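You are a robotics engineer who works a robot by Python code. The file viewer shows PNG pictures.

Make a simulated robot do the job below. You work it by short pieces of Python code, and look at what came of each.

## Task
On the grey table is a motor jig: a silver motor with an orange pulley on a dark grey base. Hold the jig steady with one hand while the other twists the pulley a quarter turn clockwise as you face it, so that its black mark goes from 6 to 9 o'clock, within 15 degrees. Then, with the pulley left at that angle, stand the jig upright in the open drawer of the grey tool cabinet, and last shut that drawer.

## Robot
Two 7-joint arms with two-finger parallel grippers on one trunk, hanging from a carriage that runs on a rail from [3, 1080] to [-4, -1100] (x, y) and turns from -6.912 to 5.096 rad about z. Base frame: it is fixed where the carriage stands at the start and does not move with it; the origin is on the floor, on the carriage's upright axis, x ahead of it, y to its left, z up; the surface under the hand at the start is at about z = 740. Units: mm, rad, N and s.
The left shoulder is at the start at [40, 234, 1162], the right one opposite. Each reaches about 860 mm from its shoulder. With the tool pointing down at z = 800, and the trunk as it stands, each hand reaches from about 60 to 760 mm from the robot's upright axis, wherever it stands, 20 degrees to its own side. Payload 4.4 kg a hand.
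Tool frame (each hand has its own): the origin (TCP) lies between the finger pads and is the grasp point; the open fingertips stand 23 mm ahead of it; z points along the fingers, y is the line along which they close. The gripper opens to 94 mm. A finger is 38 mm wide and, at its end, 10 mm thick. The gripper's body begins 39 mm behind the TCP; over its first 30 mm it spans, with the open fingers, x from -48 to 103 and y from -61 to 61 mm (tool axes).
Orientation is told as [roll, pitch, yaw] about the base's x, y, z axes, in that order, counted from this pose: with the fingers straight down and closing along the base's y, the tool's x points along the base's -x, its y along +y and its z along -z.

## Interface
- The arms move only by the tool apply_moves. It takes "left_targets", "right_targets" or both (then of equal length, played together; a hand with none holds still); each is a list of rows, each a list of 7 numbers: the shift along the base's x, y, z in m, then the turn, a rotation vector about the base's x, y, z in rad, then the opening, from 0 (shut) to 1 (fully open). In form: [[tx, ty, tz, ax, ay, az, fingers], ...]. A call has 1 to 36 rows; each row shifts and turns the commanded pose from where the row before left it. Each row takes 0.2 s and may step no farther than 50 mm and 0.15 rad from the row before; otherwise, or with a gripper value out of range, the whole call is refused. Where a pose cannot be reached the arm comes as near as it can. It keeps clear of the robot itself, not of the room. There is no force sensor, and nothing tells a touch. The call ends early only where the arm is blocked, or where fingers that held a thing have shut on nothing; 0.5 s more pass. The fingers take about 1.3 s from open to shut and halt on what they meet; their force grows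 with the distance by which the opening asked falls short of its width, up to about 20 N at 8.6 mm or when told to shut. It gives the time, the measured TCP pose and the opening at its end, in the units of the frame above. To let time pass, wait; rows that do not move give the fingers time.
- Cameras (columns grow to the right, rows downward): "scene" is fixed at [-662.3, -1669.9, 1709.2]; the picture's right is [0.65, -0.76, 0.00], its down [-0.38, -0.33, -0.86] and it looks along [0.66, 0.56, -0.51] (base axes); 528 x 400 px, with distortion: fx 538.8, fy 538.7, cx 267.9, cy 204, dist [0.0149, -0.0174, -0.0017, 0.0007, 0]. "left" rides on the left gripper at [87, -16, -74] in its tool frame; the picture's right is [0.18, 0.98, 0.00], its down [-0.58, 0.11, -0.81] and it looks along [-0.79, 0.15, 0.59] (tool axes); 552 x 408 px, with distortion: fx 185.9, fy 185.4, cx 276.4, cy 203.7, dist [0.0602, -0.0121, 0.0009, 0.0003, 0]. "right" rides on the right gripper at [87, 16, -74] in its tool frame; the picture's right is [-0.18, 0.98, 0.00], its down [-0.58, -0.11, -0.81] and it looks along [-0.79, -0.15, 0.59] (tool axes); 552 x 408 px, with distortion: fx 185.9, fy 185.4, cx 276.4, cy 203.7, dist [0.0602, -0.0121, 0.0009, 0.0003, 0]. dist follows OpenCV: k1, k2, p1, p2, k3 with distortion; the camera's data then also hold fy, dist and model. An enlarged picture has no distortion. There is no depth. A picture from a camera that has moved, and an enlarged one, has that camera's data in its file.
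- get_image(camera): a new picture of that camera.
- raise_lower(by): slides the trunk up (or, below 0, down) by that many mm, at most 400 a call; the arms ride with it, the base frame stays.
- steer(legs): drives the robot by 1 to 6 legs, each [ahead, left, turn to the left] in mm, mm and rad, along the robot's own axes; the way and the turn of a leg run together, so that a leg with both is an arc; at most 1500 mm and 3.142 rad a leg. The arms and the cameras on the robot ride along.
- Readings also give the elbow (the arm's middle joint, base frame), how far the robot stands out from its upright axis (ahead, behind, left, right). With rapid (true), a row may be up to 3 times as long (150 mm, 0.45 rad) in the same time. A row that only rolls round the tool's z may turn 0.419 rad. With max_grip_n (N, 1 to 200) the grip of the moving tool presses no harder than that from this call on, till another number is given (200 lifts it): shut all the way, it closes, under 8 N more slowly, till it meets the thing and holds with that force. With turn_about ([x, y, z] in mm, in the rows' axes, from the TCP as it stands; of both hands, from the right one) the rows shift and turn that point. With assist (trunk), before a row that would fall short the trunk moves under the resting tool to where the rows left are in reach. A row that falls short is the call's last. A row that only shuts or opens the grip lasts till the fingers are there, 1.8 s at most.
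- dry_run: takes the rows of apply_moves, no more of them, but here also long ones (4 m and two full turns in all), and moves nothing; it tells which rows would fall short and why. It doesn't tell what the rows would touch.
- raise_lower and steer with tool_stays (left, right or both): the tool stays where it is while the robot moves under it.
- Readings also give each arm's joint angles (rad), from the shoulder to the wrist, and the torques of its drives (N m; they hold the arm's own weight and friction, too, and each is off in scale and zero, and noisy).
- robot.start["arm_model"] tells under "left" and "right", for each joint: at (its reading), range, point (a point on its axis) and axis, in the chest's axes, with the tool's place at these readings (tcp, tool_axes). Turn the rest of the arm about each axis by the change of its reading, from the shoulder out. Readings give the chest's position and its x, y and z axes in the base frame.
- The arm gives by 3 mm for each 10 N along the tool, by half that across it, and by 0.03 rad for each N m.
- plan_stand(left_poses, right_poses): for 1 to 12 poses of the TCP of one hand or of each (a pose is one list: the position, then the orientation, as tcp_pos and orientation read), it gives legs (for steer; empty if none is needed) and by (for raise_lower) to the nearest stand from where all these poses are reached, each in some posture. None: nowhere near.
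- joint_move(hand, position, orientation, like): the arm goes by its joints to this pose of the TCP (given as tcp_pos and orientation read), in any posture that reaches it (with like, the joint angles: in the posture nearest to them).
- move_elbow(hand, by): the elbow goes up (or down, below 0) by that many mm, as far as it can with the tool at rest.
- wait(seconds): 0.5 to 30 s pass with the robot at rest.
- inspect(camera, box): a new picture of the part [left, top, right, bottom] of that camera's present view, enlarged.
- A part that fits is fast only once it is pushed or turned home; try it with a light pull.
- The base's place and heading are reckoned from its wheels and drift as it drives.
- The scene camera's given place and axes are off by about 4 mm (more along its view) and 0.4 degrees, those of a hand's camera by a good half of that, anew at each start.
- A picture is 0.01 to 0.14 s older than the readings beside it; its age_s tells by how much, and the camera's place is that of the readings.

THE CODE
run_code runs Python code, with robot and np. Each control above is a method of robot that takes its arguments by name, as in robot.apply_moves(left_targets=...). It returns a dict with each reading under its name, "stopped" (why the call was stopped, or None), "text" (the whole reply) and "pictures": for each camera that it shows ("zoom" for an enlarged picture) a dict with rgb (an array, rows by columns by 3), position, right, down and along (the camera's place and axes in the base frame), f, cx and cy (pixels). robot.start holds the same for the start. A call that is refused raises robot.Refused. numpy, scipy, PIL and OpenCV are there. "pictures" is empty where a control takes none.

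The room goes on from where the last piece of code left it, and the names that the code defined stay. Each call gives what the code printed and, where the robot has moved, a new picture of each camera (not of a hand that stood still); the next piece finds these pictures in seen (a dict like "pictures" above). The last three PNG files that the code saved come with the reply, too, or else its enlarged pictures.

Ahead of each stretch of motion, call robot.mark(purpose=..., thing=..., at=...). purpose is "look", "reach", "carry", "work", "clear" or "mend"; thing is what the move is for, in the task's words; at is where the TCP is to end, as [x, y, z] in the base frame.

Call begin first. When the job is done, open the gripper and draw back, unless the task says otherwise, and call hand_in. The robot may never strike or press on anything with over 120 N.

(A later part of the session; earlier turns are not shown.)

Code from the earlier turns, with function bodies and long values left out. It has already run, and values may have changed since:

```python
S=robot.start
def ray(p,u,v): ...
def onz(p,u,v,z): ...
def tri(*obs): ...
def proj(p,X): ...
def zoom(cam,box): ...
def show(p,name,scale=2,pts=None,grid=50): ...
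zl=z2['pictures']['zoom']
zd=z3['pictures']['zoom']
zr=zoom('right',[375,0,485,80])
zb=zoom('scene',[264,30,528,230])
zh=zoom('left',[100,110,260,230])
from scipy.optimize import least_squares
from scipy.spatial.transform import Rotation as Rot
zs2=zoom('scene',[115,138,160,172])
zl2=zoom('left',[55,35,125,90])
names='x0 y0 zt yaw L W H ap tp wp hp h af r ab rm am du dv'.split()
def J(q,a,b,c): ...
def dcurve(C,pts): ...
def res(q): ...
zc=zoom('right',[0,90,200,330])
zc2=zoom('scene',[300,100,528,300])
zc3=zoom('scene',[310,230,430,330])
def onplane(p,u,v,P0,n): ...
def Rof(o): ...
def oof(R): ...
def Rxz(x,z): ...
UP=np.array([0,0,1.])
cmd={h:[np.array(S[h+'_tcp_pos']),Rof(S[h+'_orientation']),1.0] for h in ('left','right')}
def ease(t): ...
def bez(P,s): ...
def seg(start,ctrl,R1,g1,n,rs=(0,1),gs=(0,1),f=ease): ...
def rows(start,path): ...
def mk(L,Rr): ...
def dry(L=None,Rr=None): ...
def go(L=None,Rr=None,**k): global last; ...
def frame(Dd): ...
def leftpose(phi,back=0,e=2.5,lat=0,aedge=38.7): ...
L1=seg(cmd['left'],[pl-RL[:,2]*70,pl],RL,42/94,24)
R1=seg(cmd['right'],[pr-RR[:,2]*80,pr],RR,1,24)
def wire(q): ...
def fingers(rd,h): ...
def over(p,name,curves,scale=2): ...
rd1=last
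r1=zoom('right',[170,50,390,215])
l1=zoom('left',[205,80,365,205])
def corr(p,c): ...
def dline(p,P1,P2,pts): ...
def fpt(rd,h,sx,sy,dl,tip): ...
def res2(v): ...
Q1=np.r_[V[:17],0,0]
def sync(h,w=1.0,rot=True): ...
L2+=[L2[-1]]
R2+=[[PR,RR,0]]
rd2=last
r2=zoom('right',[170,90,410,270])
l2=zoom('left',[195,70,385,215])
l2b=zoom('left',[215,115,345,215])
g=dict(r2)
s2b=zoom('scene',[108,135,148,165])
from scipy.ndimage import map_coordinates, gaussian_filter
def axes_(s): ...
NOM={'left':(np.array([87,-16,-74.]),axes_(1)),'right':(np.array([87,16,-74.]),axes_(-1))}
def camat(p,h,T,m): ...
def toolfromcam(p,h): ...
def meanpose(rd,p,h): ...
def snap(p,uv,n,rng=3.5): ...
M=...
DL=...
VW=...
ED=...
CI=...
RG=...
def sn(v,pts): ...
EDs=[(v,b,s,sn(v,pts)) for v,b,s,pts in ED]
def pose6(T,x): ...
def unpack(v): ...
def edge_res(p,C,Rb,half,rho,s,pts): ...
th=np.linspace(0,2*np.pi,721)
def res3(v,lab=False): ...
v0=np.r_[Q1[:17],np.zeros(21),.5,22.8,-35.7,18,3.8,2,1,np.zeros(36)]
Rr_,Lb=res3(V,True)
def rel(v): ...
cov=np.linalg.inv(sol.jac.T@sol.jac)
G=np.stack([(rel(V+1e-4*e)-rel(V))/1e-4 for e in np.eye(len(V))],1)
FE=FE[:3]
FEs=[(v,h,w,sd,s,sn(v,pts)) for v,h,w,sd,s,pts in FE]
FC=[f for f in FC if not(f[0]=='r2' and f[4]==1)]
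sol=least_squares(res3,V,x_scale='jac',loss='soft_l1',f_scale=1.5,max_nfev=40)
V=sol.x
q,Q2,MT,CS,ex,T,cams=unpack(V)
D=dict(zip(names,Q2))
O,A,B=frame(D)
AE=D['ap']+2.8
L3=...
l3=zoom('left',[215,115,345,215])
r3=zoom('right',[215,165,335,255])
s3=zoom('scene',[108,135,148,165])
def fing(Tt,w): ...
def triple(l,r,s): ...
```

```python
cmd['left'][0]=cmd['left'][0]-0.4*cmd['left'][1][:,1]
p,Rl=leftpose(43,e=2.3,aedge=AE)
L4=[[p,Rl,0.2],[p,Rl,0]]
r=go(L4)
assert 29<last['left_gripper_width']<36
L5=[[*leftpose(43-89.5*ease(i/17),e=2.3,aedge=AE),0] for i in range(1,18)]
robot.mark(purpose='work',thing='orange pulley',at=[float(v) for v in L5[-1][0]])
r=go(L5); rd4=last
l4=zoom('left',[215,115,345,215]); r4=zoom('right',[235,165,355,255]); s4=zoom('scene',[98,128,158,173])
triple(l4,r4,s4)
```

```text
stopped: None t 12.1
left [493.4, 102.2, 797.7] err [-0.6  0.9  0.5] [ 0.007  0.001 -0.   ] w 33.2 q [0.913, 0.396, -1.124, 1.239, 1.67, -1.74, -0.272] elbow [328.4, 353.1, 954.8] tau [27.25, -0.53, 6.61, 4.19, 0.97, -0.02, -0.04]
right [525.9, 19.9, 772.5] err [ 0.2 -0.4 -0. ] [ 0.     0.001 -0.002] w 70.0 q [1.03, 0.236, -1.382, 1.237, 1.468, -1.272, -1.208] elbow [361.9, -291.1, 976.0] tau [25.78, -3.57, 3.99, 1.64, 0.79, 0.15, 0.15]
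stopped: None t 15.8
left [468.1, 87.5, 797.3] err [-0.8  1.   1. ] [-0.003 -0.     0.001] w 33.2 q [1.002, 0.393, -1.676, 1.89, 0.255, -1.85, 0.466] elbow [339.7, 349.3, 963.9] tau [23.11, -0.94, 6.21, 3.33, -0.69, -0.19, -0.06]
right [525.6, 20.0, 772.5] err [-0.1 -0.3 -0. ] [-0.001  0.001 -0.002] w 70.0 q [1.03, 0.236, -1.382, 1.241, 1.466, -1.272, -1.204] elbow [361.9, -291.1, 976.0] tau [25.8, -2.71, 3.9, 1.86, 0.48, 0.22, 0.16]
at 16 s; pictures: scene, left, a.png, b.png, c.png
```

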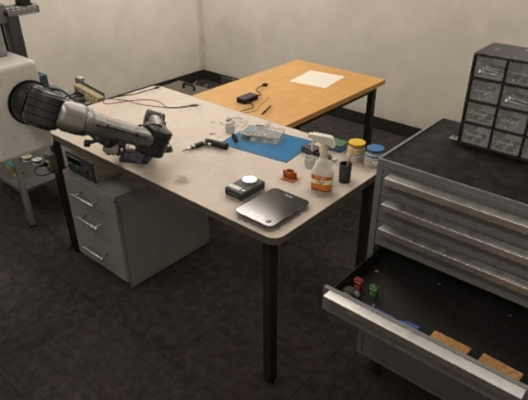

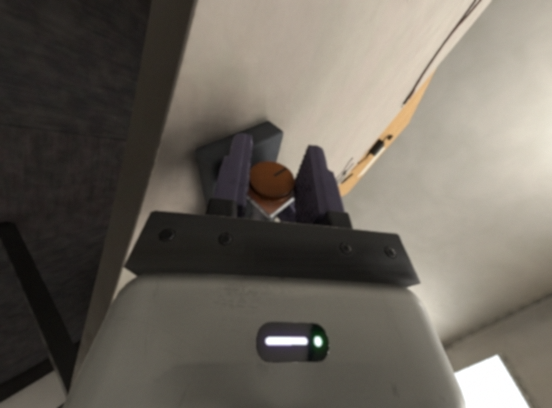

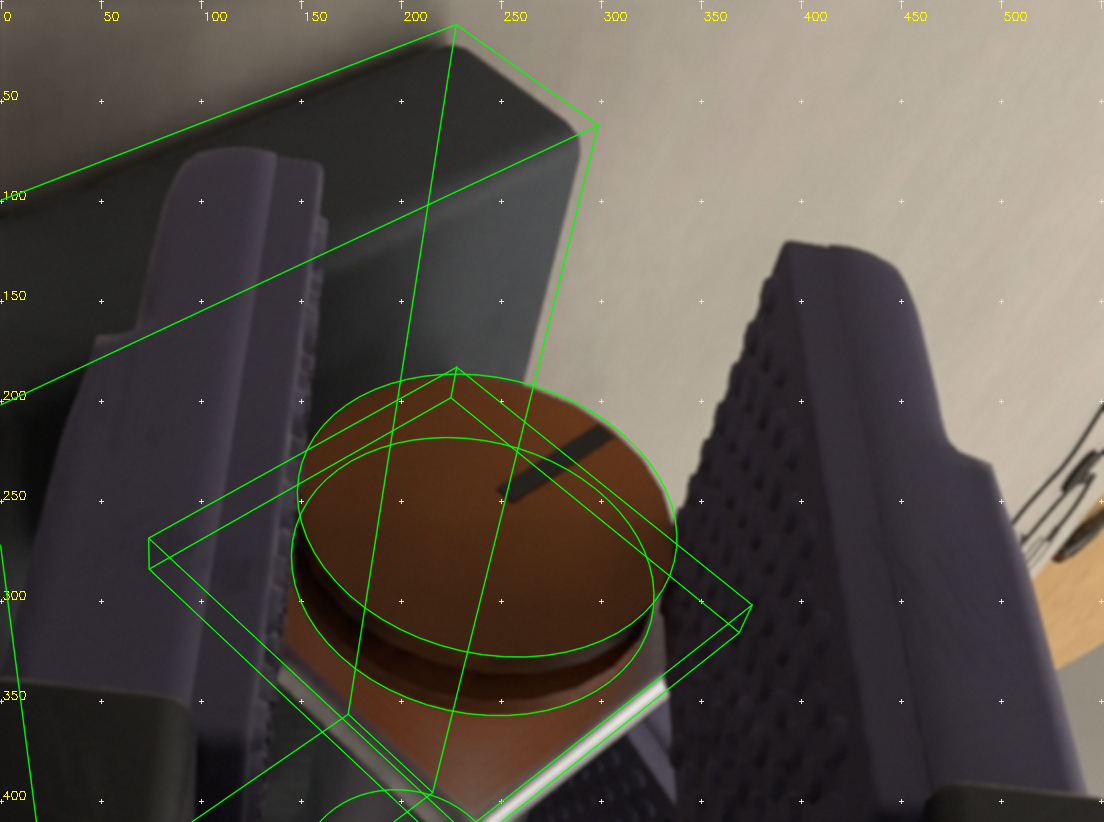

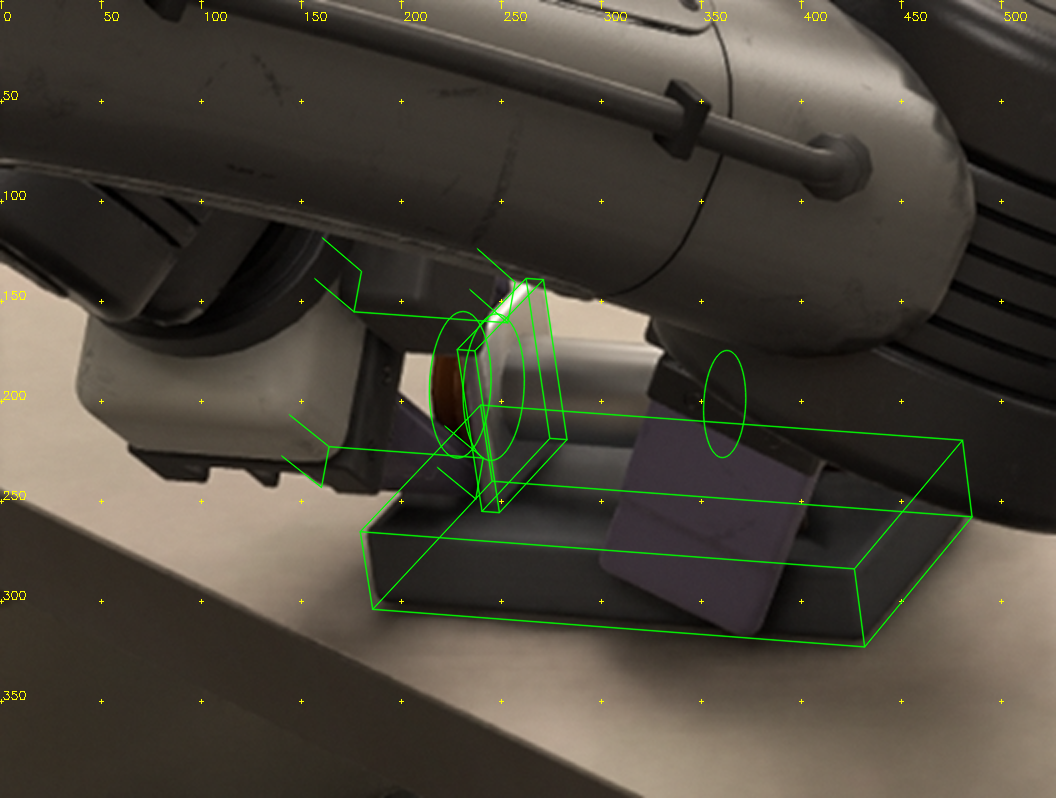

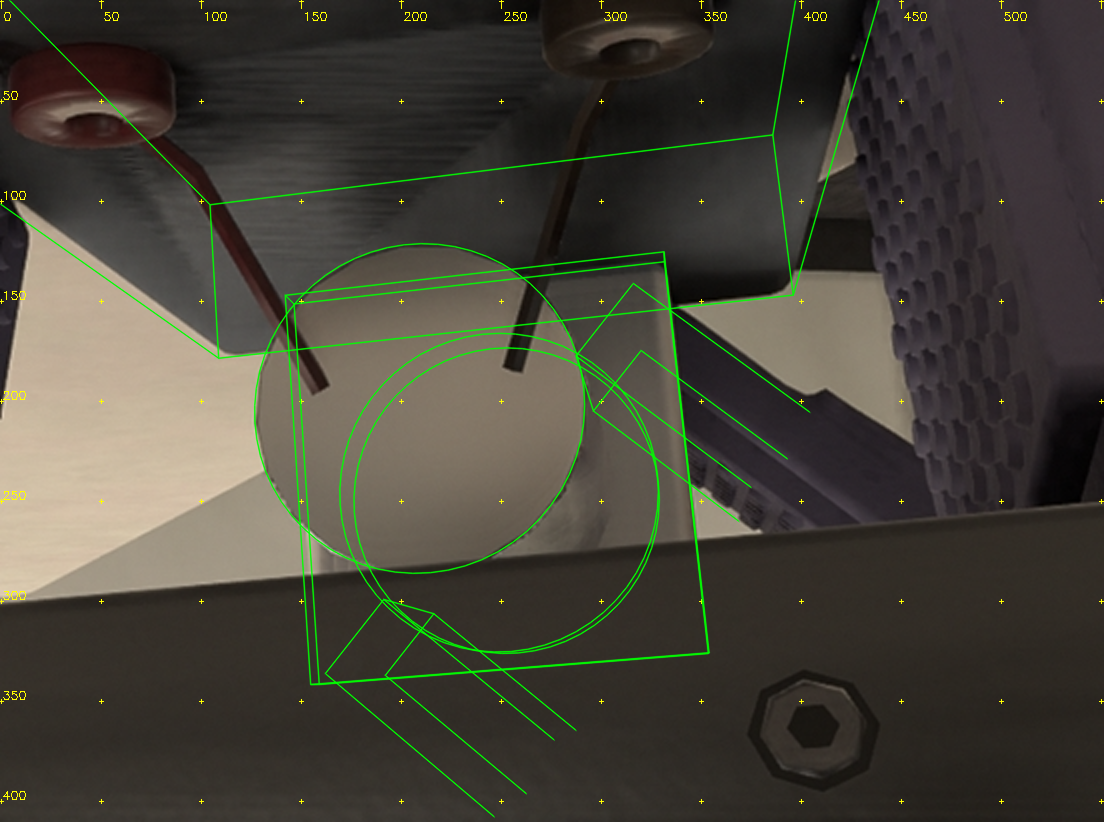

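```python
def markangle(c,inner,outer,O=O,A=A,B=B):
    P0=O+A*D['af']; a=onplane(c,*inner,P0,A); b=onplane(c,*outer,P0,A); v=b-a
    return np.degrees(np.arctan2(v@B,-v[2])), np.linalg.norm(v)
print('before (deg cw from 6)',markangle(cams['l2b'],(239,194.5),(288.5,165)))
print('after',markangle(camat(l4,'left',cmd['left'],MT['left']),(252,246.5),(303,213.5)))
PARK=np.array([400,300,1030.]); RP=Rxz([-0.55,0.83,0],[0.25,-0.33,-0.91])
robot.mark(purpose='clear',thing='orange pulley',at=[float(v) for v in PARK])
L6=[[*leftpose(-46.5,e=2.3,aedge=AE),36.6/94]]
r=go(L6)
l5=zoom('left',[215,115,345,215]); show(l5,'a.png')
```

```text
before (deg cw from 6) (np.float64(-0.5483088459353438), np.float64(14.249945696395866))
after (np.float64(89.438871561755), np.float64(14.232672445249339))
stopped: None t 16.9
left [468.1, 87.4, 797.3] err [-0.8  0.9  1. ] [-0.    -0.002 -0.   ] w 36.2 q [1.002, 0.391, -1.676, 1.89, 0.255, -1.852, 0.468] elbow [339.7, 349.3, 963.9] tau [21.18, -0.39, 5.9, 3.77, -0.35, -0.25, -0.04]
right [525.6, 20.3, 772.3] err [-0.1  0.  -0.2] [-0.003 -0.001 -0.001] w 70.0 q [1.031, 0.234, -1.386, 1.241, 1.464, -1.272, -1.203] elbow [360.8, -290.8, 974.4] tau [26.28, -2.11, 4.15, 1.39, 0.58, 0.2, 0.21]
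at 17 s; pictures: scene, left, a.png
```

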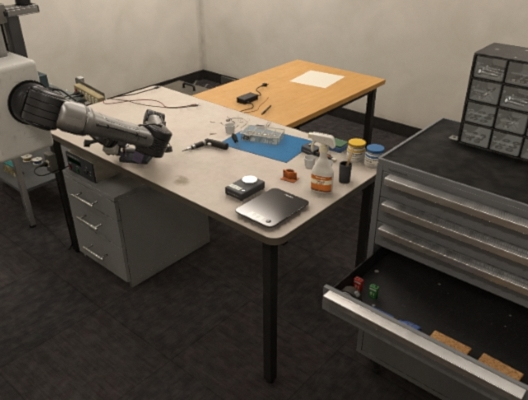

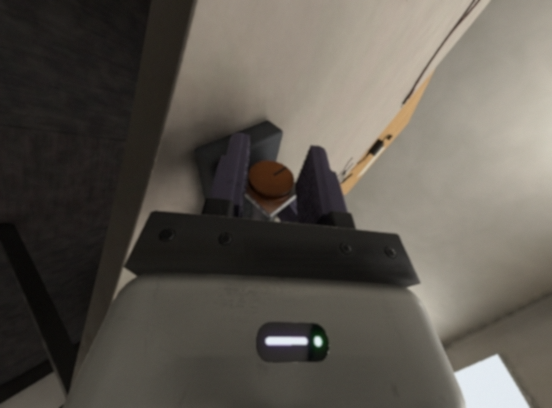

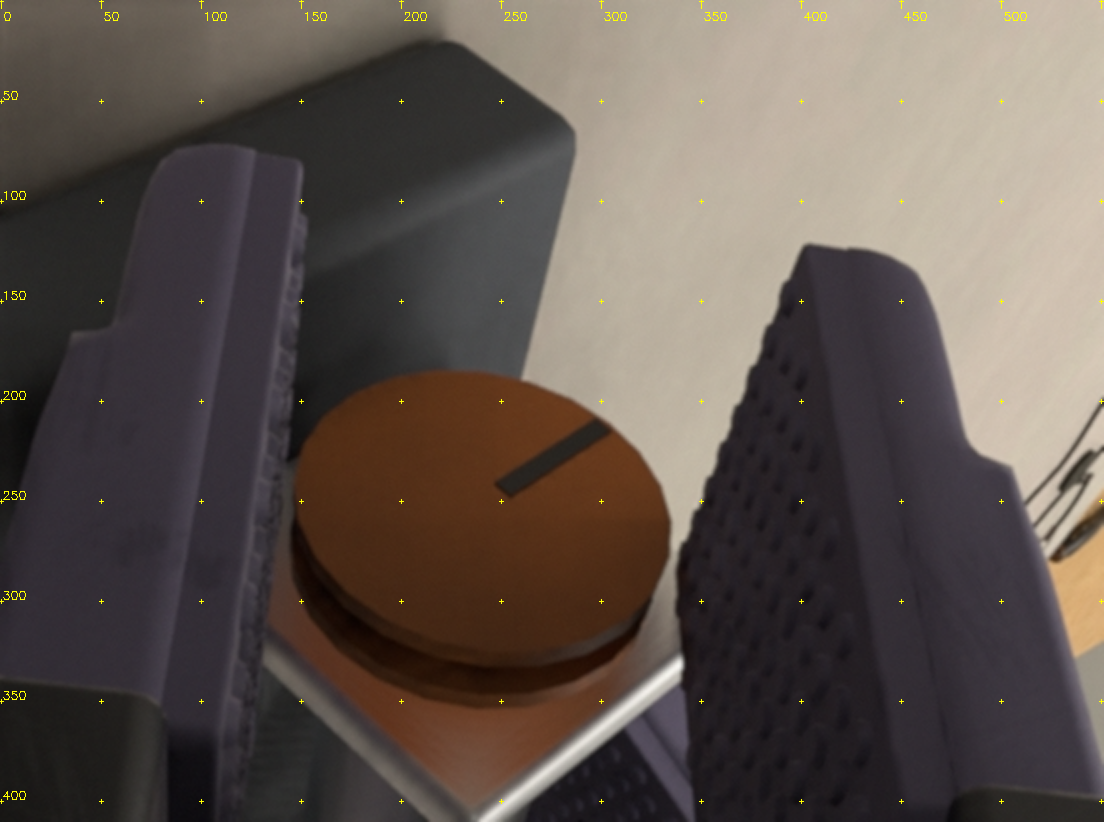

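```python
PARK=np.array([400,280,1010.])
L7=[[*leftpose(-46.5,e=2.3,aedge=AE,back=b,lat=-0.3),w/94] for b,w in ((2,36.6),(8,41),(19,46))]
z_=L7[-1][1][:,2]
def f2(t): return 0.45*t+ (3-0.9)*t*t+(0.45-2)*t**3
tail=seg(L7[-1],[L7[-1][0]-z_*90+A*10,PARK-[10,70,30],PARK],RP,1,13,f=f2)
rot=seg(L7[-1],[PARK],RP,1,13)
L7+=[[a[0],b[1],a[2]] for a,b in zip(tail,rot)]
dry(L7)
print([np.round(a[0]) for a in L7])
yawj=np.pi/2-0.01
Rz_=Rot.from_rotvec([0,0,yawj-D['yaw']]).as_matrix(); RC=Rz_@cmd['right'][1]
GRASP=(T['right'][2][1].T@(O-T['right'][2][0]), T['right'][2][1].T@np.stack([A,B,UP],1))
PC=np.array([560,-150,865.])
R3=seg(cmd['right'],[cmd['right'][0]+[0,0,70],PC+[-10,80,0],PC],RC,0,12,rs=(.2,1))
r=dry(None,R3)
print(robot.plan_stand(right_poses=[[625,-1240,600]+list(map(float,oof(RC)))])['text'])
```

```text
left_targets 16 max step 0.0384 0.101
every row is in reach
[array([467.,  86., 797.]), array([464.,  83., 802.]), array([457.,  79., 809.]), array([449.,  77., 818.]), array([438.,  78., 832.]), array([427.,  84., 850.]), array([416.,  97., 872.]), array([408., 118., 897.]), array([402., 145., 922.]), array([398., 175., 946.]), array([396., 204., 967.]), array([396., 231., 984.]), array([397., 252., 996.]), array([ 399.,  268., 1004.]), array([ 400.,  277., 1009.]), array([ 400.,  280., 1010.])]
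right_targets 12 max step 0.028 0.084
every row is in reach
legs: [[-2.9, -903.1, 0.0], [0.0, 0.0, 0.524]]
by: -200.0
at 17 s; pictures: scene
```

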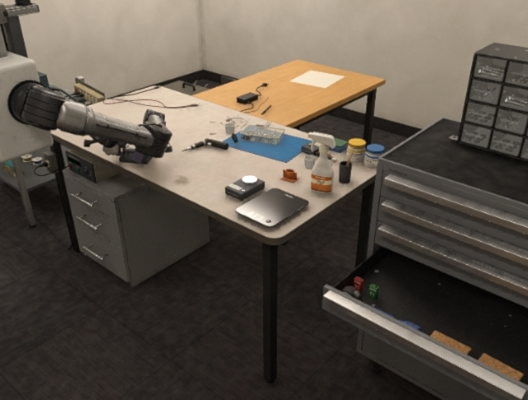

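```python
robot.mark(purpose='clear',thing='orange pulley',at=[float(v) for v in PARK])
r=go(L7)
assert r['stopped'] is None
robot.mark(purpose='carry',thing='motor jig',at=[625.,-1230.,600.])
r=go(None,R3); rd5=last
r5=zoom('right',[170,90,410,270])
over(camat(r5,'right',T['right'][2],MT['right']),'a.png',wire(Q2))
lf=robot.get_image(camera='left')['pictures']['left']; show(lf,'b.png')
c=proj(lf,PC+[0,60,0])[0]; l6=zoom('left',[int(c[0]-45),int(c[1]-34),int(c[0]+45),int(c[1]+34)]); show(l6,'c.png')
```

```text
stopped: None t 20.4
left [399.9, 280.5, 1009.9] err [-0.1  0.5 -0.1] [ 0.002 -0.003 -0.003] w 94.1 q [1.031, 1.295, -0.976, 2.337, 1.487, -1.293, 0.0] elbow [160.0, 590.1, 1109.6] tau [13.2, 5.3, 6.29, 0.29, 0.15, 0.39, -0.03]
right [525.6, 20.5, 772.4] err [-0.1  0.2 -0.1] [-0.003 -0.001 -0.001] w 70.0 q [1.031, 0.234, -1.386, 1.241, 1.464, -1.272, -1.203] elbow [360.8, -290.8, 974.4] tau [26.62, -2.48, 3.99, 1.31, 0.37, 0.15, 0.23]
stopped: None t 23.3
left [399.9, 280.4, 1009.9] err [-0.1  0.4 -0.1] [ 0.004 -0.    -0.002] w 94.1 q [1.03, 1.295, -0.977, 2.337, 1.485, -1.293, 0.002] elbow [160.0, 590.1, 1109.6] tau [14.01, 5.06, 6.36, 0.91, 0.18, 0.25, 0.03]
right [559.8, -150.0, 864.2] err [-0.2  0.  -0.8] [-0.003 -0.003 -0.   ] w 70.0 q [1.086, 0.665, -1.257, 1.571, 1.489, -1.248, -0.768] elbow [321.7, -442.1, 1023.9] tau [26.25, 1.16, 5.75, 1.36, 0.48, 0.43, 0.23]
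at 23 s; pictures: scene, right, left, a.png, b.png, c.png
```

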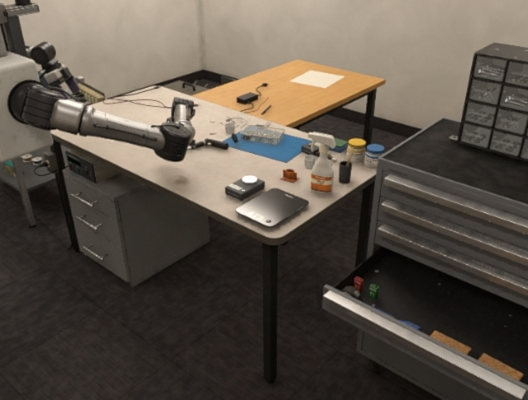

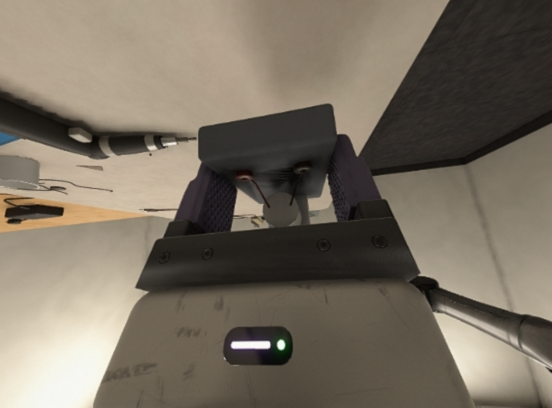

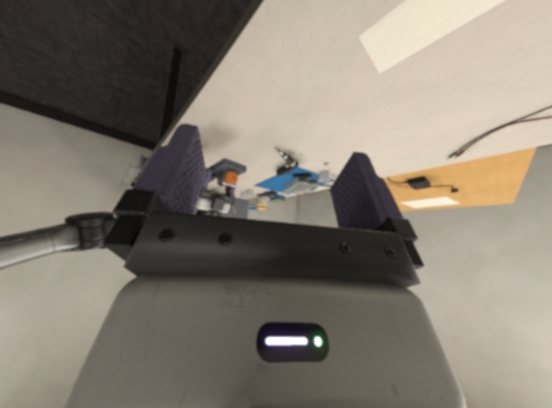

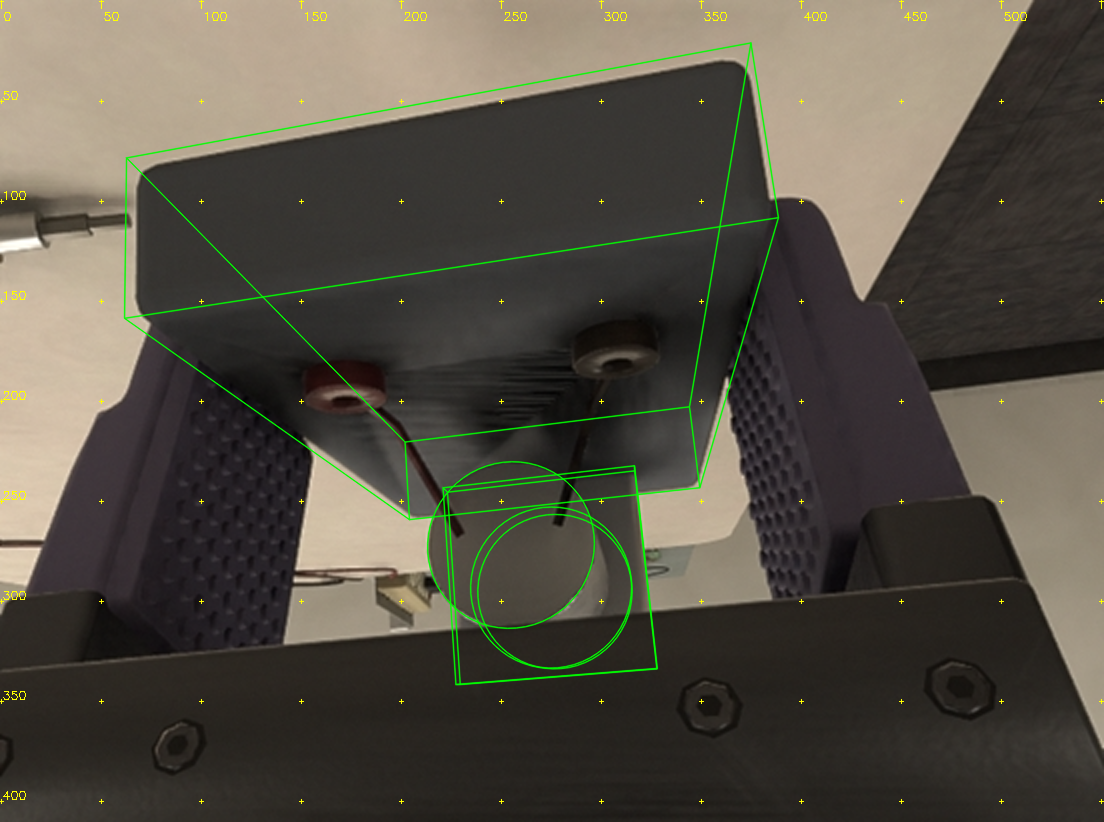

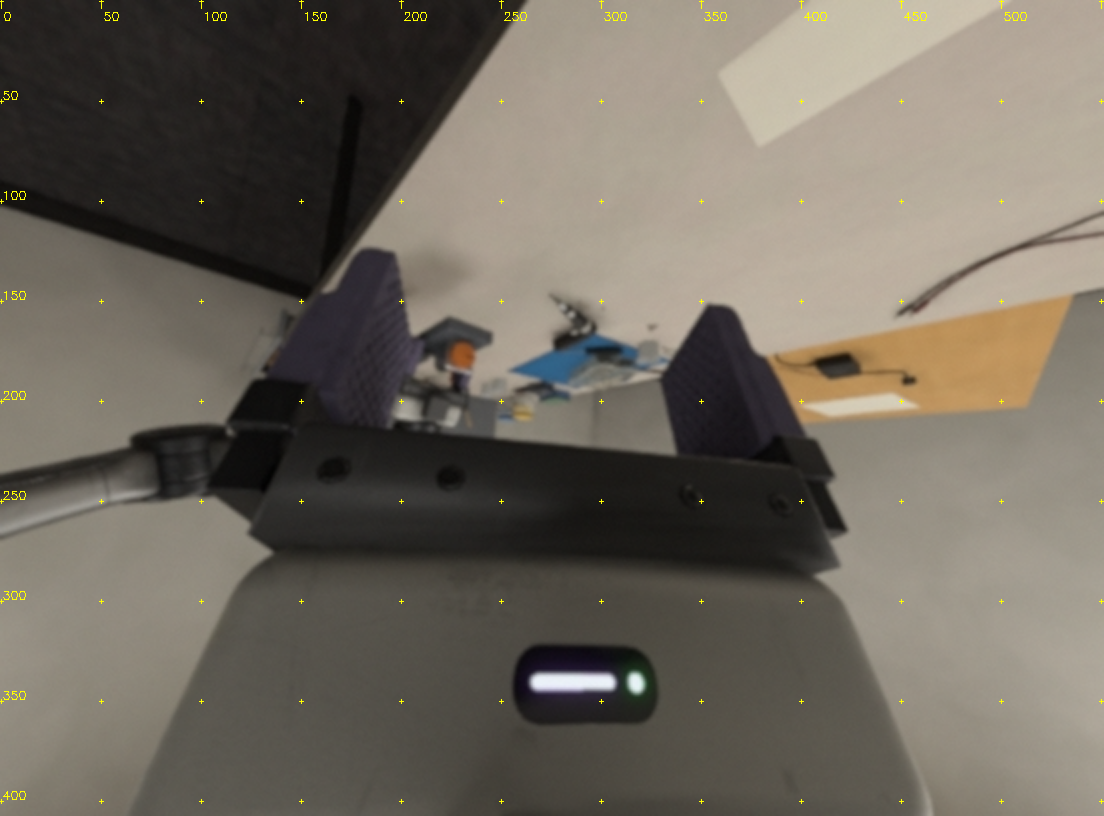

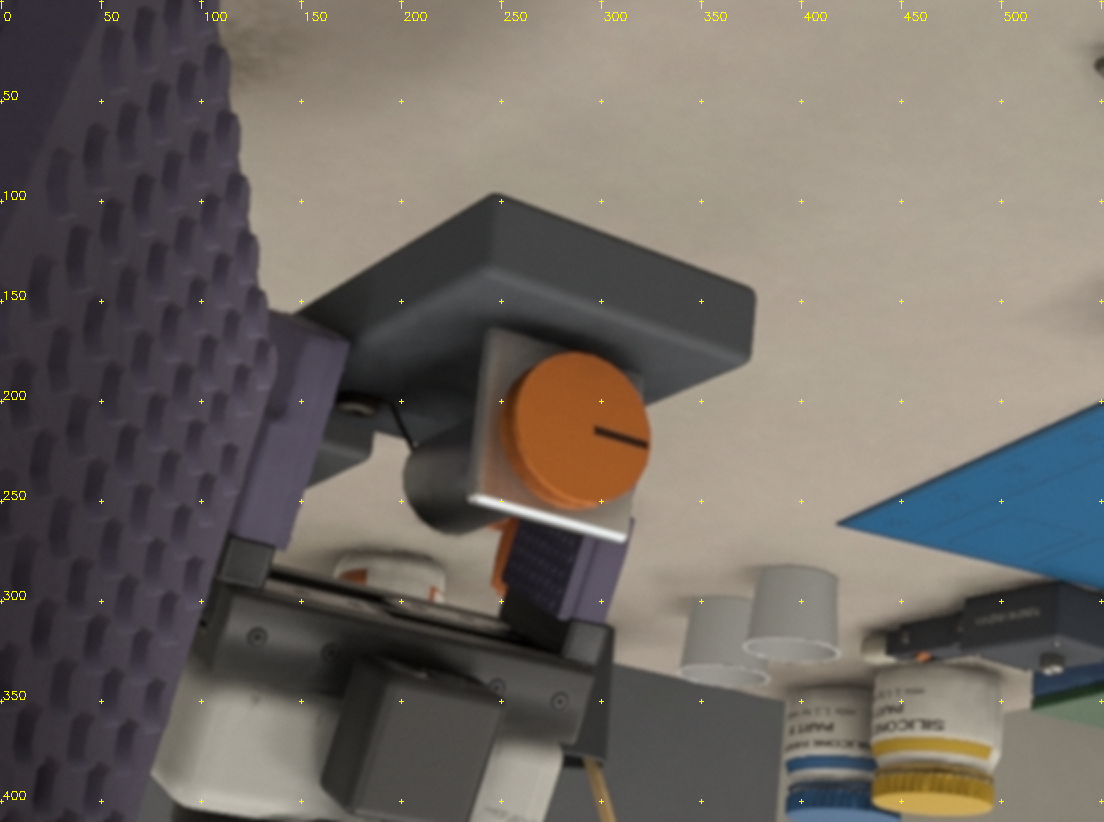

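```python
print('nozzle',tri((zb,90,207),(zc,166,268)))
print('bottle base',onz(zb,117,314,740))
print('wall',onz(lf,10,97,0),onz(lf,140,138,0))
print({k:last[k] for k in ('stands out','robot x, y, heading','trunk travel left (down, up)','chest position')})
```

```text
nozzle (array([ 770.9, -631. ,  958.6]), [2.4, 2.4])
bottle base [ 818.843 -669.612  740.   ]
wall [ -308.515 -2062.012     0.   ] [  491.521 -2004.915     0.   ]
{'stands out': [614.0, 94.0, 663.0, 521.0], 'robot x, y, heading': [1.1, 4.6, 0.005], 'trunk travel left (down, up)': [-299.0, 471.0], 'chest position': [0.2, 0.1, 1163.0]}
at 23 s; pictures: none, as the robot has not moved
```

```python
robot.mark(purpose='carry',thing='motor jig',at=[625.,-1225.,600.])
last=robot.steer(legs=[[-3.4,-1075,0]]); print(last['text']); rd6=last
r6=robot.get_image(camera='right')['pictures']['right']; l6=robot.get_image(camera='left')['pictures']['left']
def bright(p,g=0.6):
    q=dict(p); q['rgb']=(255*(p['rgb']/255.)**g).astype(np.uint8); return q
show(bright(r6),'a.png'); show(bright(l6),'b.png')
```

```text
time_s: 29.1
left_tcp_pos: [395.0, -790.2, 1010.9]
left_orientation: [0.034, -0.423, -0.996]
left_gripper_width: 94.1
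left_joint angles: [1.031, 1.295, -0.977, 2.337, 1.487, -1.295, 0.003]
left_joint torques: [13.73, 4.95, 6.62, 0.63, 0.11, 0.25, -0.01]
left_elbow: [150.5, -483.8, 1110.3]
right_tcp_pos: [556.4, -1219.7, 864.0]
right_orientation: [-0.001, -0.43, 1.573]
right_gripper_width: 70.0
right_joint angles: [1.086, 0.663, -1.257, 1.571, 1.487, -1.248, -0.768]
right_joint torques: [26.78, 0.91, 5.98, 1.11, 0.68, 0.48, 0.14]
right_elbow: [322.7, -1510.9, 1024.9]
trunk travel left (down, up): [-298.0, 472.0]
robot x, y, heading: [-3.9, -1074.3, 0.01]
stands out: [614.0, 94.0, 663.0, 522.0]
chest position: [-4.0, -1073.3, 1161.8]
chest axes: [[1.0, 0.0063, -0.0002], [-0.0063, 1.0, -0.0002], [0.0002, 0.0002, 1.0]]
at 29 s; pictures: scene, right, left, a.png, b.png
```

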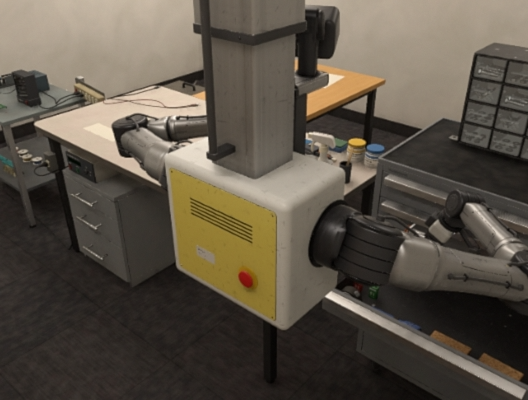

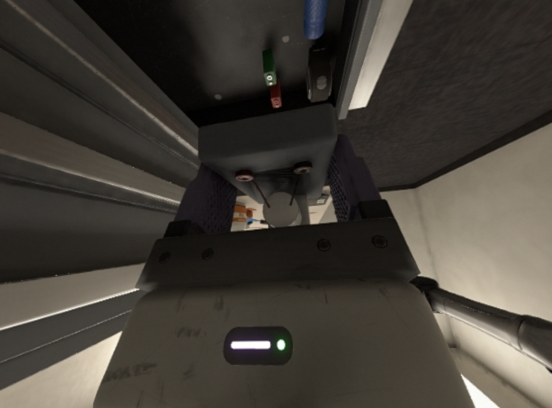

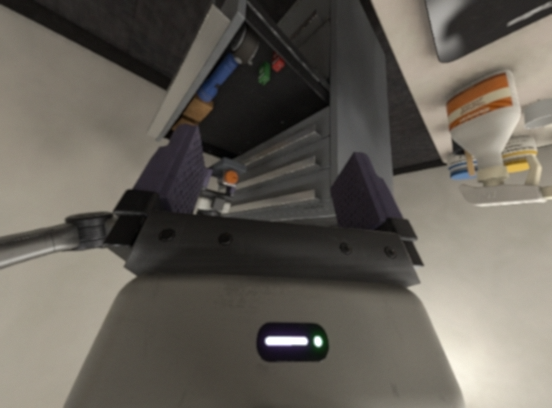

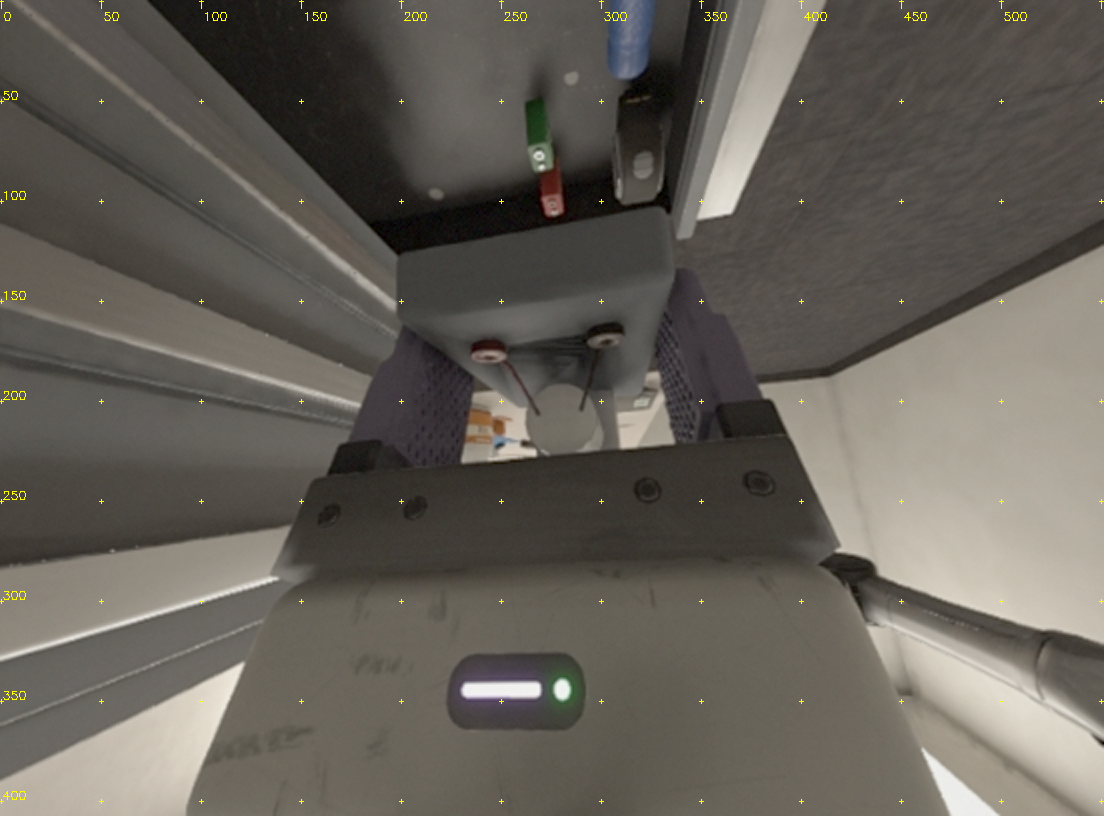

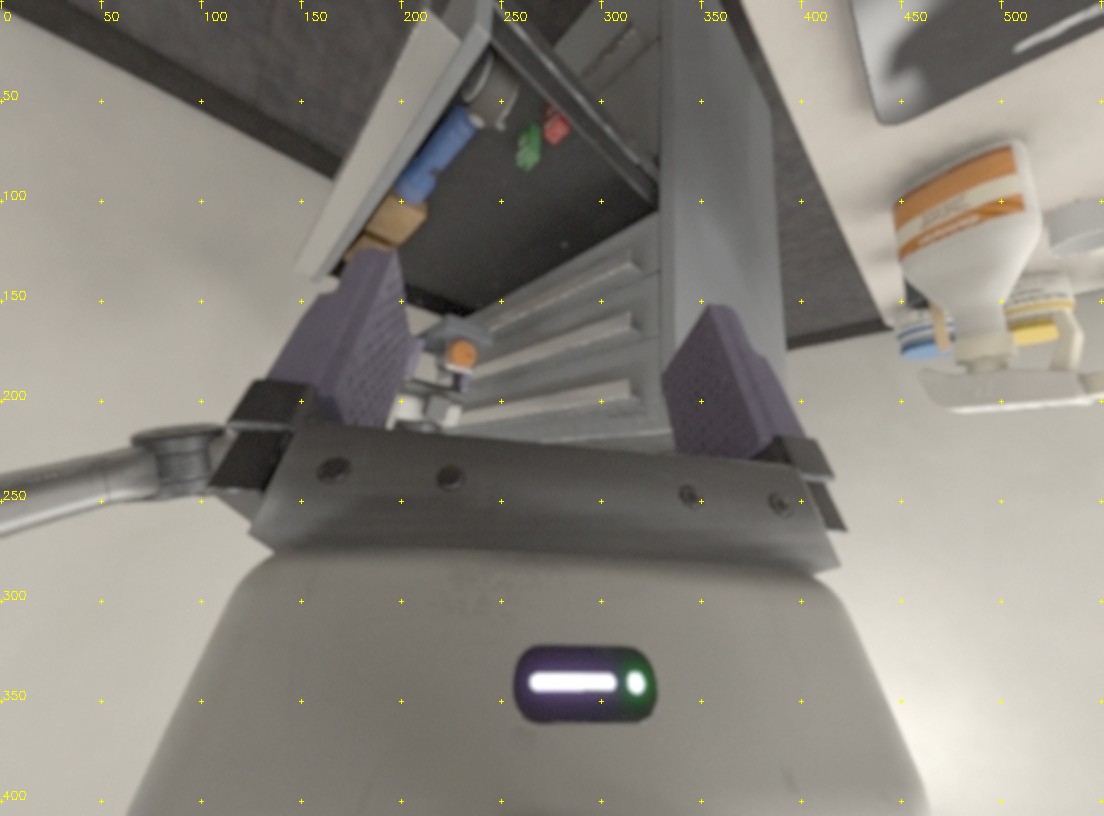

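```python
r6z=zoom('right',[190,0,390,148]); l6z=zoom('left',[170,0,350,150])
last=robot.raise_lower(by=-165); print(last['text']); rd7=last
r7=robot.get_image(camera='right')['pictures']['right']; l7=robot.get_image(camera='left')['pictures']['left']
show(bright(r6z),'a.png'); show(bright(l6z),'b.png'); show(bright(r7),'c.png')
```

```text
time_s: 31.8
left_tcp_pos: [394.3, -789.5, 846.3]
left_orientation: [0.032, -0.424, -0.995]
left_gripper_width: 94.1
left_joint angles: [1.031, 1.295, -0.977, 2.337, 1.485, -1.295, 0.003]
left_joint torques: [12.99, 4.9, 6.62, 0.36, 0.07, 0.35, -0.07]
left_elbow: [148.6, -487.3, 946.9]
right_tcp_pos: [557.4, -1220.4, 700.7]
right_orientation: [-0.001, -0.434, 1.571]
right_gripper_width: 70.0
right_joint angles: [1.084, 0.663, -1.255, 1.569, 1.489, -1.25, -0.77]
right_joint torques: [26.65, 0.53, 5.91, 1.19, 0.49, 0.5, 0.15]
right_elbow: [320.5, -1512.3, 858.6]
trunk travel left (down, up): [-133.0, 637.0]
robot x, y, heading: [-3.9, -1074.4, 0.01]
stands out: [614.0, 94.0, 663.0, 521.0]
chest position: [-2.6, -1073.0, 997.2]
chest axes: [[1.0, 0.0063, 0.0], [-0.0063, 1.0, 0.0001], [0.0, -0.0001, 1.0]]
at 32 s; pictures: scene, right, left, a.png, b.png, c.png
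```

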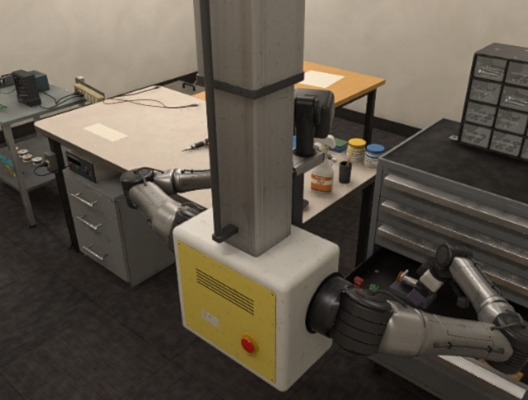

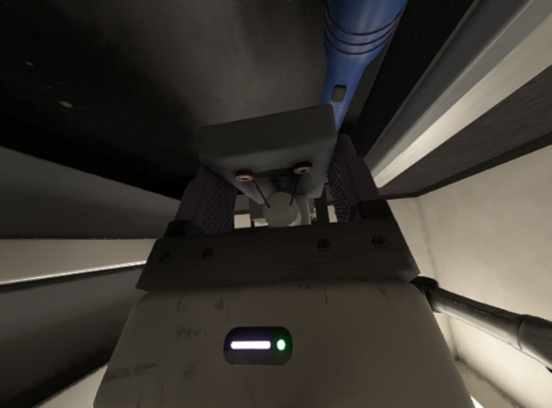

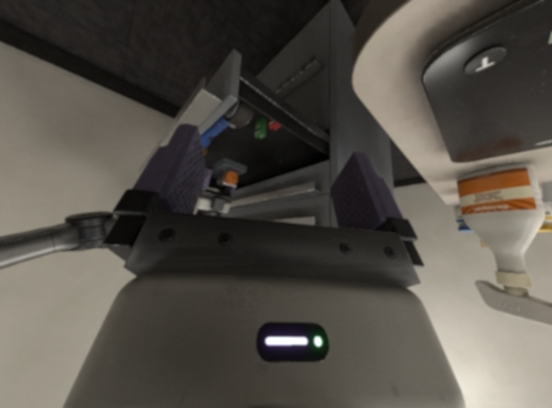

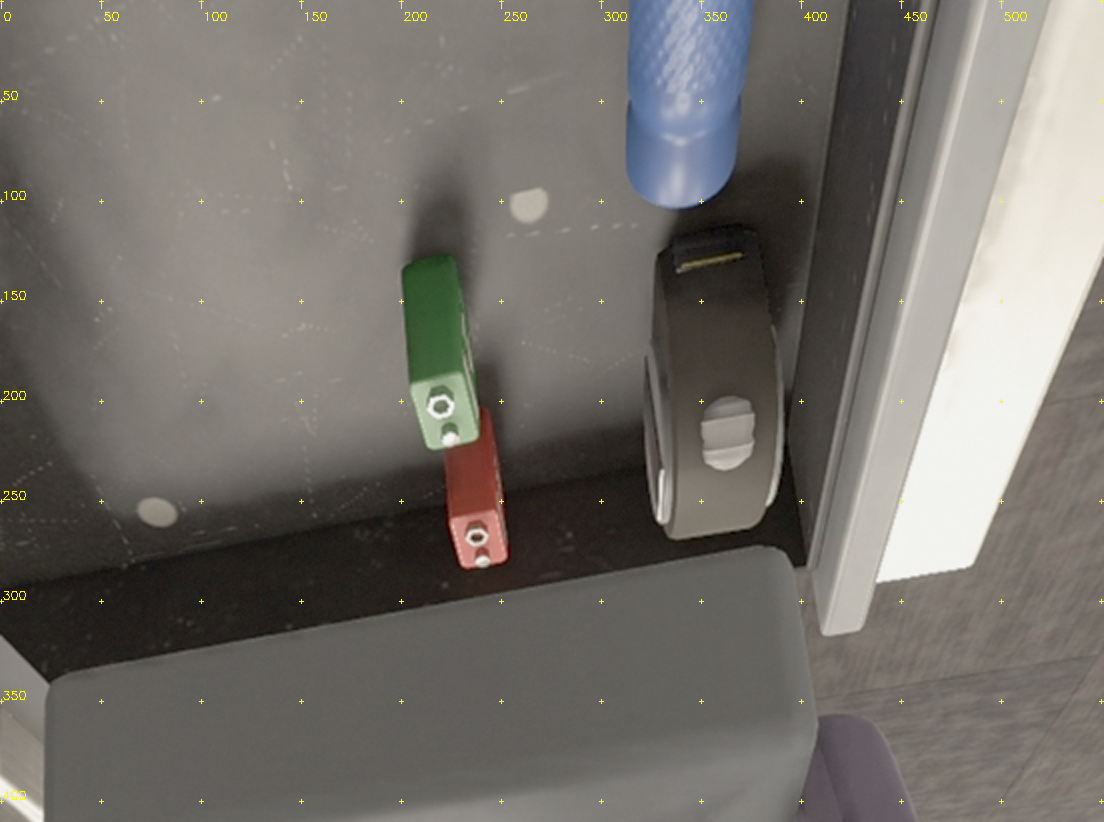

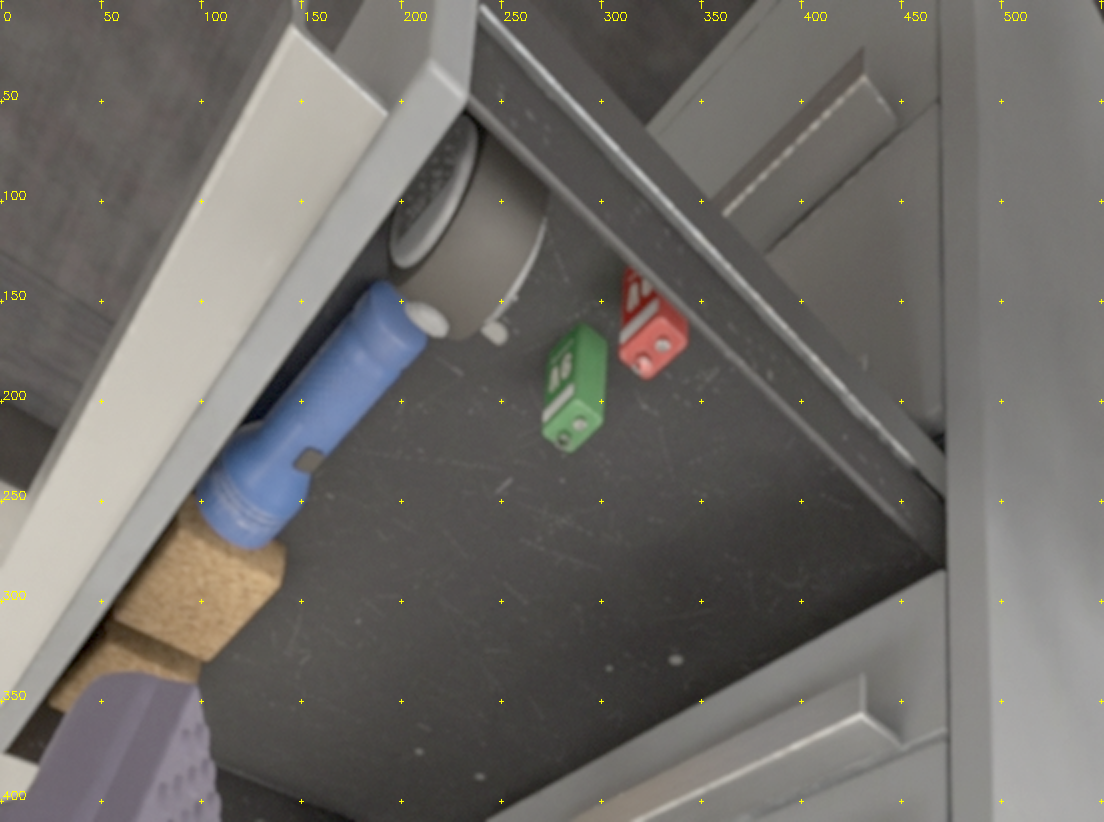

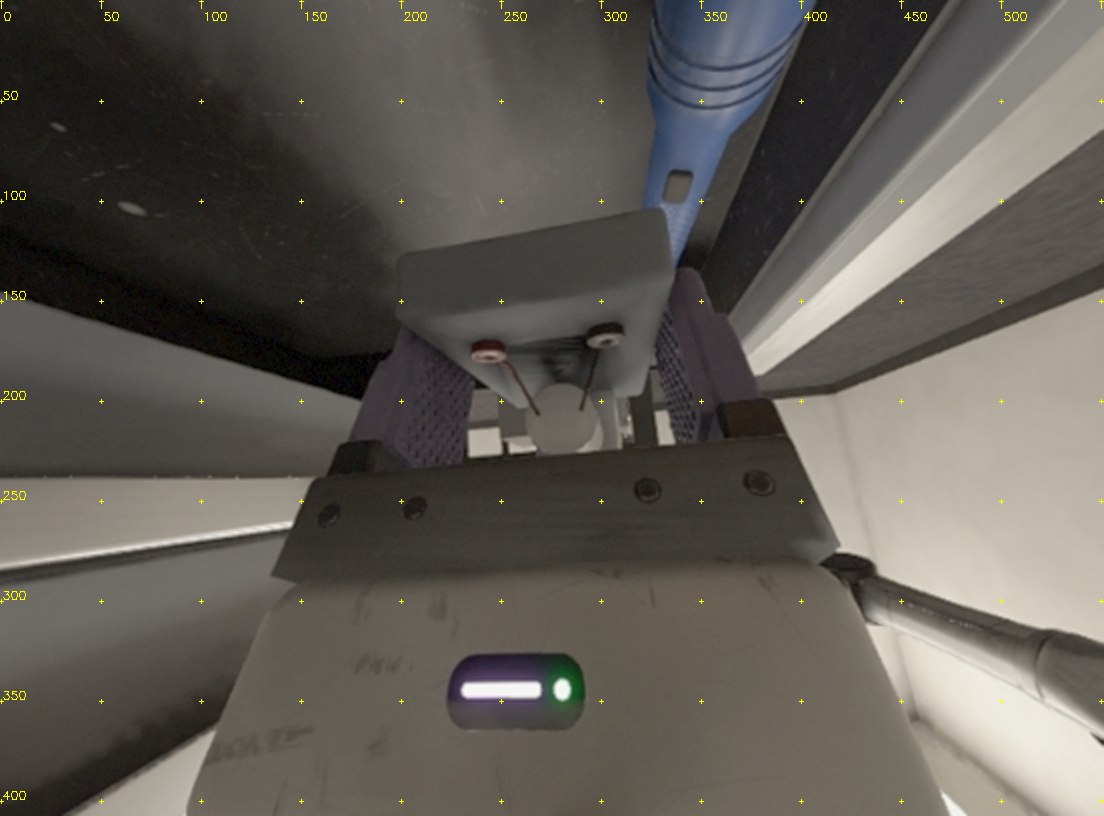

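```python
def cc(p,rd,h): return camat(p,h,meanpose(rd,p,h),MT[h])
R6,L6_,R7,L7_=cc(r6z,rd6,'right'),cc(l6z,rd6,'left'),cc(r7,rd7,'right'),cc(l7,rd7,'left')
Z3,Zd,Z2=corr(zc3,CS),corr(zd,CS),corr(zc2,CS)
obs={'A':[(R6,264,101.5),(L6_,246.5,165.5),(Z3,277,299.5)],'B':[(R6,78,256),(Z3,290,164)],'C':[(L6_,337.5,329),(R7,65.5,104),(Zd,331,167.5)],'D':[(L6_,304,333.5),(R7,29,63),(Zd,348,185)],
'green':[(R6,220,202.5),(L6_,281,220),(Z3,288.5,224)],'front out':[(R6,430,315),(L6_,216,31),(Z3,79,224)],'front in':[(R6,411,317),(L6_,234,48),(Z3,89,215)],'h tip':[(R6,486,283),(L6_,146,13),(Z3,78,263)],'h root':[(R6,437.5,291),(L6_,193,57),(Z3,104,240)],
'h3 tip':[(L6_,431,357),(Z2,209,256)],'h3 bot':[(L6_,431,337),(Z2,208,266)],'E':[(L6_,239.5,388),(Zd,471.5,230)],'F':[(L6_,209,375.5),(Zd,461.5,251)],'cork':[(L6_,141,291),(Zd,322,260)],'cork2':[(L6_,103,330),(Zd,395,296)],'switch':[(L6_,154,230),(R7,339,93),(Z3,369,350)]}
for k,o in obs.items(): print(k,tri(*o),tri(*o[:2]))
l7z=zoom('left',[185,85,345,205]); r7z=zoom('right',[10,10,210,158])
show(bright(l7z),'a.png'); show(bright(r7z),'b.png')
print(meanpose(rd7,r7,'right')[0],oof(meanpose(rd7,r7,'right')[1]),meanpose(rd6,r6,'right')[0],oof(meanpose(rd6,r6,'right')[1]))
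```

```text
A (array([  542.9, -1078.8,   569.9]), [0.6, 1.2, 1.5]) (array([  543.5, -1079.6,   570.5]), [0.1, 0.1])
B (array([ 705.1, -993.2,  566.4]), [0.9, 0.9]) (array([ 705.1, -993.2,  566.4]), [0.9, 0.9])
C (array([  776.4, -1190.3,   569.8]), [0.6, 1.5, 2.1]) (array([  777.2, -1190.7,   570.4]), [0.5, 0.5])
D (array([  750.7, -1231.5,   570.2]), [0.6, 0.9, 1.5]) (array([  751.3, -1231.8,   570.6]), [0.1, 0.1])
green (array([  576.3, -1063.6,   617.9]), [0.5, 1.2, 1.6]) (array([  576.8, -1064.2,   618.8]), [0.1, 0.1])
front out (array([ 437.9, -956.6,  648. ]), [0.5, 1.6, 1.4]) (array([ 438.5, -957.1,  648.7]), [0.9, 0.9])
front in (array([ 451.8, -956.5,  647.5]), [0.5, 1.4, 1.2]) (array([ 452.3, -957.3,  647.9]), [0.8, 0.8])
h tip (array([ 402.9, -980.7,  645.5]), [0.7, 1.4, 1.7]) (array([ 403.6, -980.9,  646.6]), [0.3, 0.3])
h root (array([ 436.3, -981.2,  646.1]), [0.2, 1.1, 1.2]) (array([ 436.8, -981.6,  646.8]), [0.3, 0.3])
h3 tip (array([ 702.8, -981.8,  739. ]), [1.5, 1.5]) (array([ 702.8, -981.8,  739. ]), [1.5, 1.5])
h3 bot (array([ 703.1, -981.8,  718.3]), [0.7, 0.7]) (array([ 703.1, -981.8,  718.3]), [0.7, 0.7])
E (array([  772.8, -1422.2,   569.9]), [1.6, 1.6]) (array([  772.8, -1422.2,   569.9]), [1.6, 1.6])
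F (array([  716.2, -1427.1,   570. ]), [1.5, 1.5]) (array([  716.2, -1427.1,   570. ]), [1.5, 1.5])
cork (array([  535.7, -1284.6,   596. ]), [1.8, 1.8]) (array([  535.7, -1284.6,   596. ]), [1.8, 1.8])
cork2 (array([  533.4, -1394.5,   597.2]), [1.5, 1.5]) (array([  533.4, -1394.5,   597.2]), [1.5, 1.5])
switch (array([  500.8, -1178. ,   604.9]), [1.4, 0.5, 1.1]) (array([  501.4, -1178.8,   605.3]), [0.8, 0.8])
[  557.512 -1219.554   700.319] [-0.002 -0.432  1.573] [  556.318 -1219.706   864.34 ] [-0.002 -0.431  1.573]
at 32 s; pictures: a.png, b.png
```

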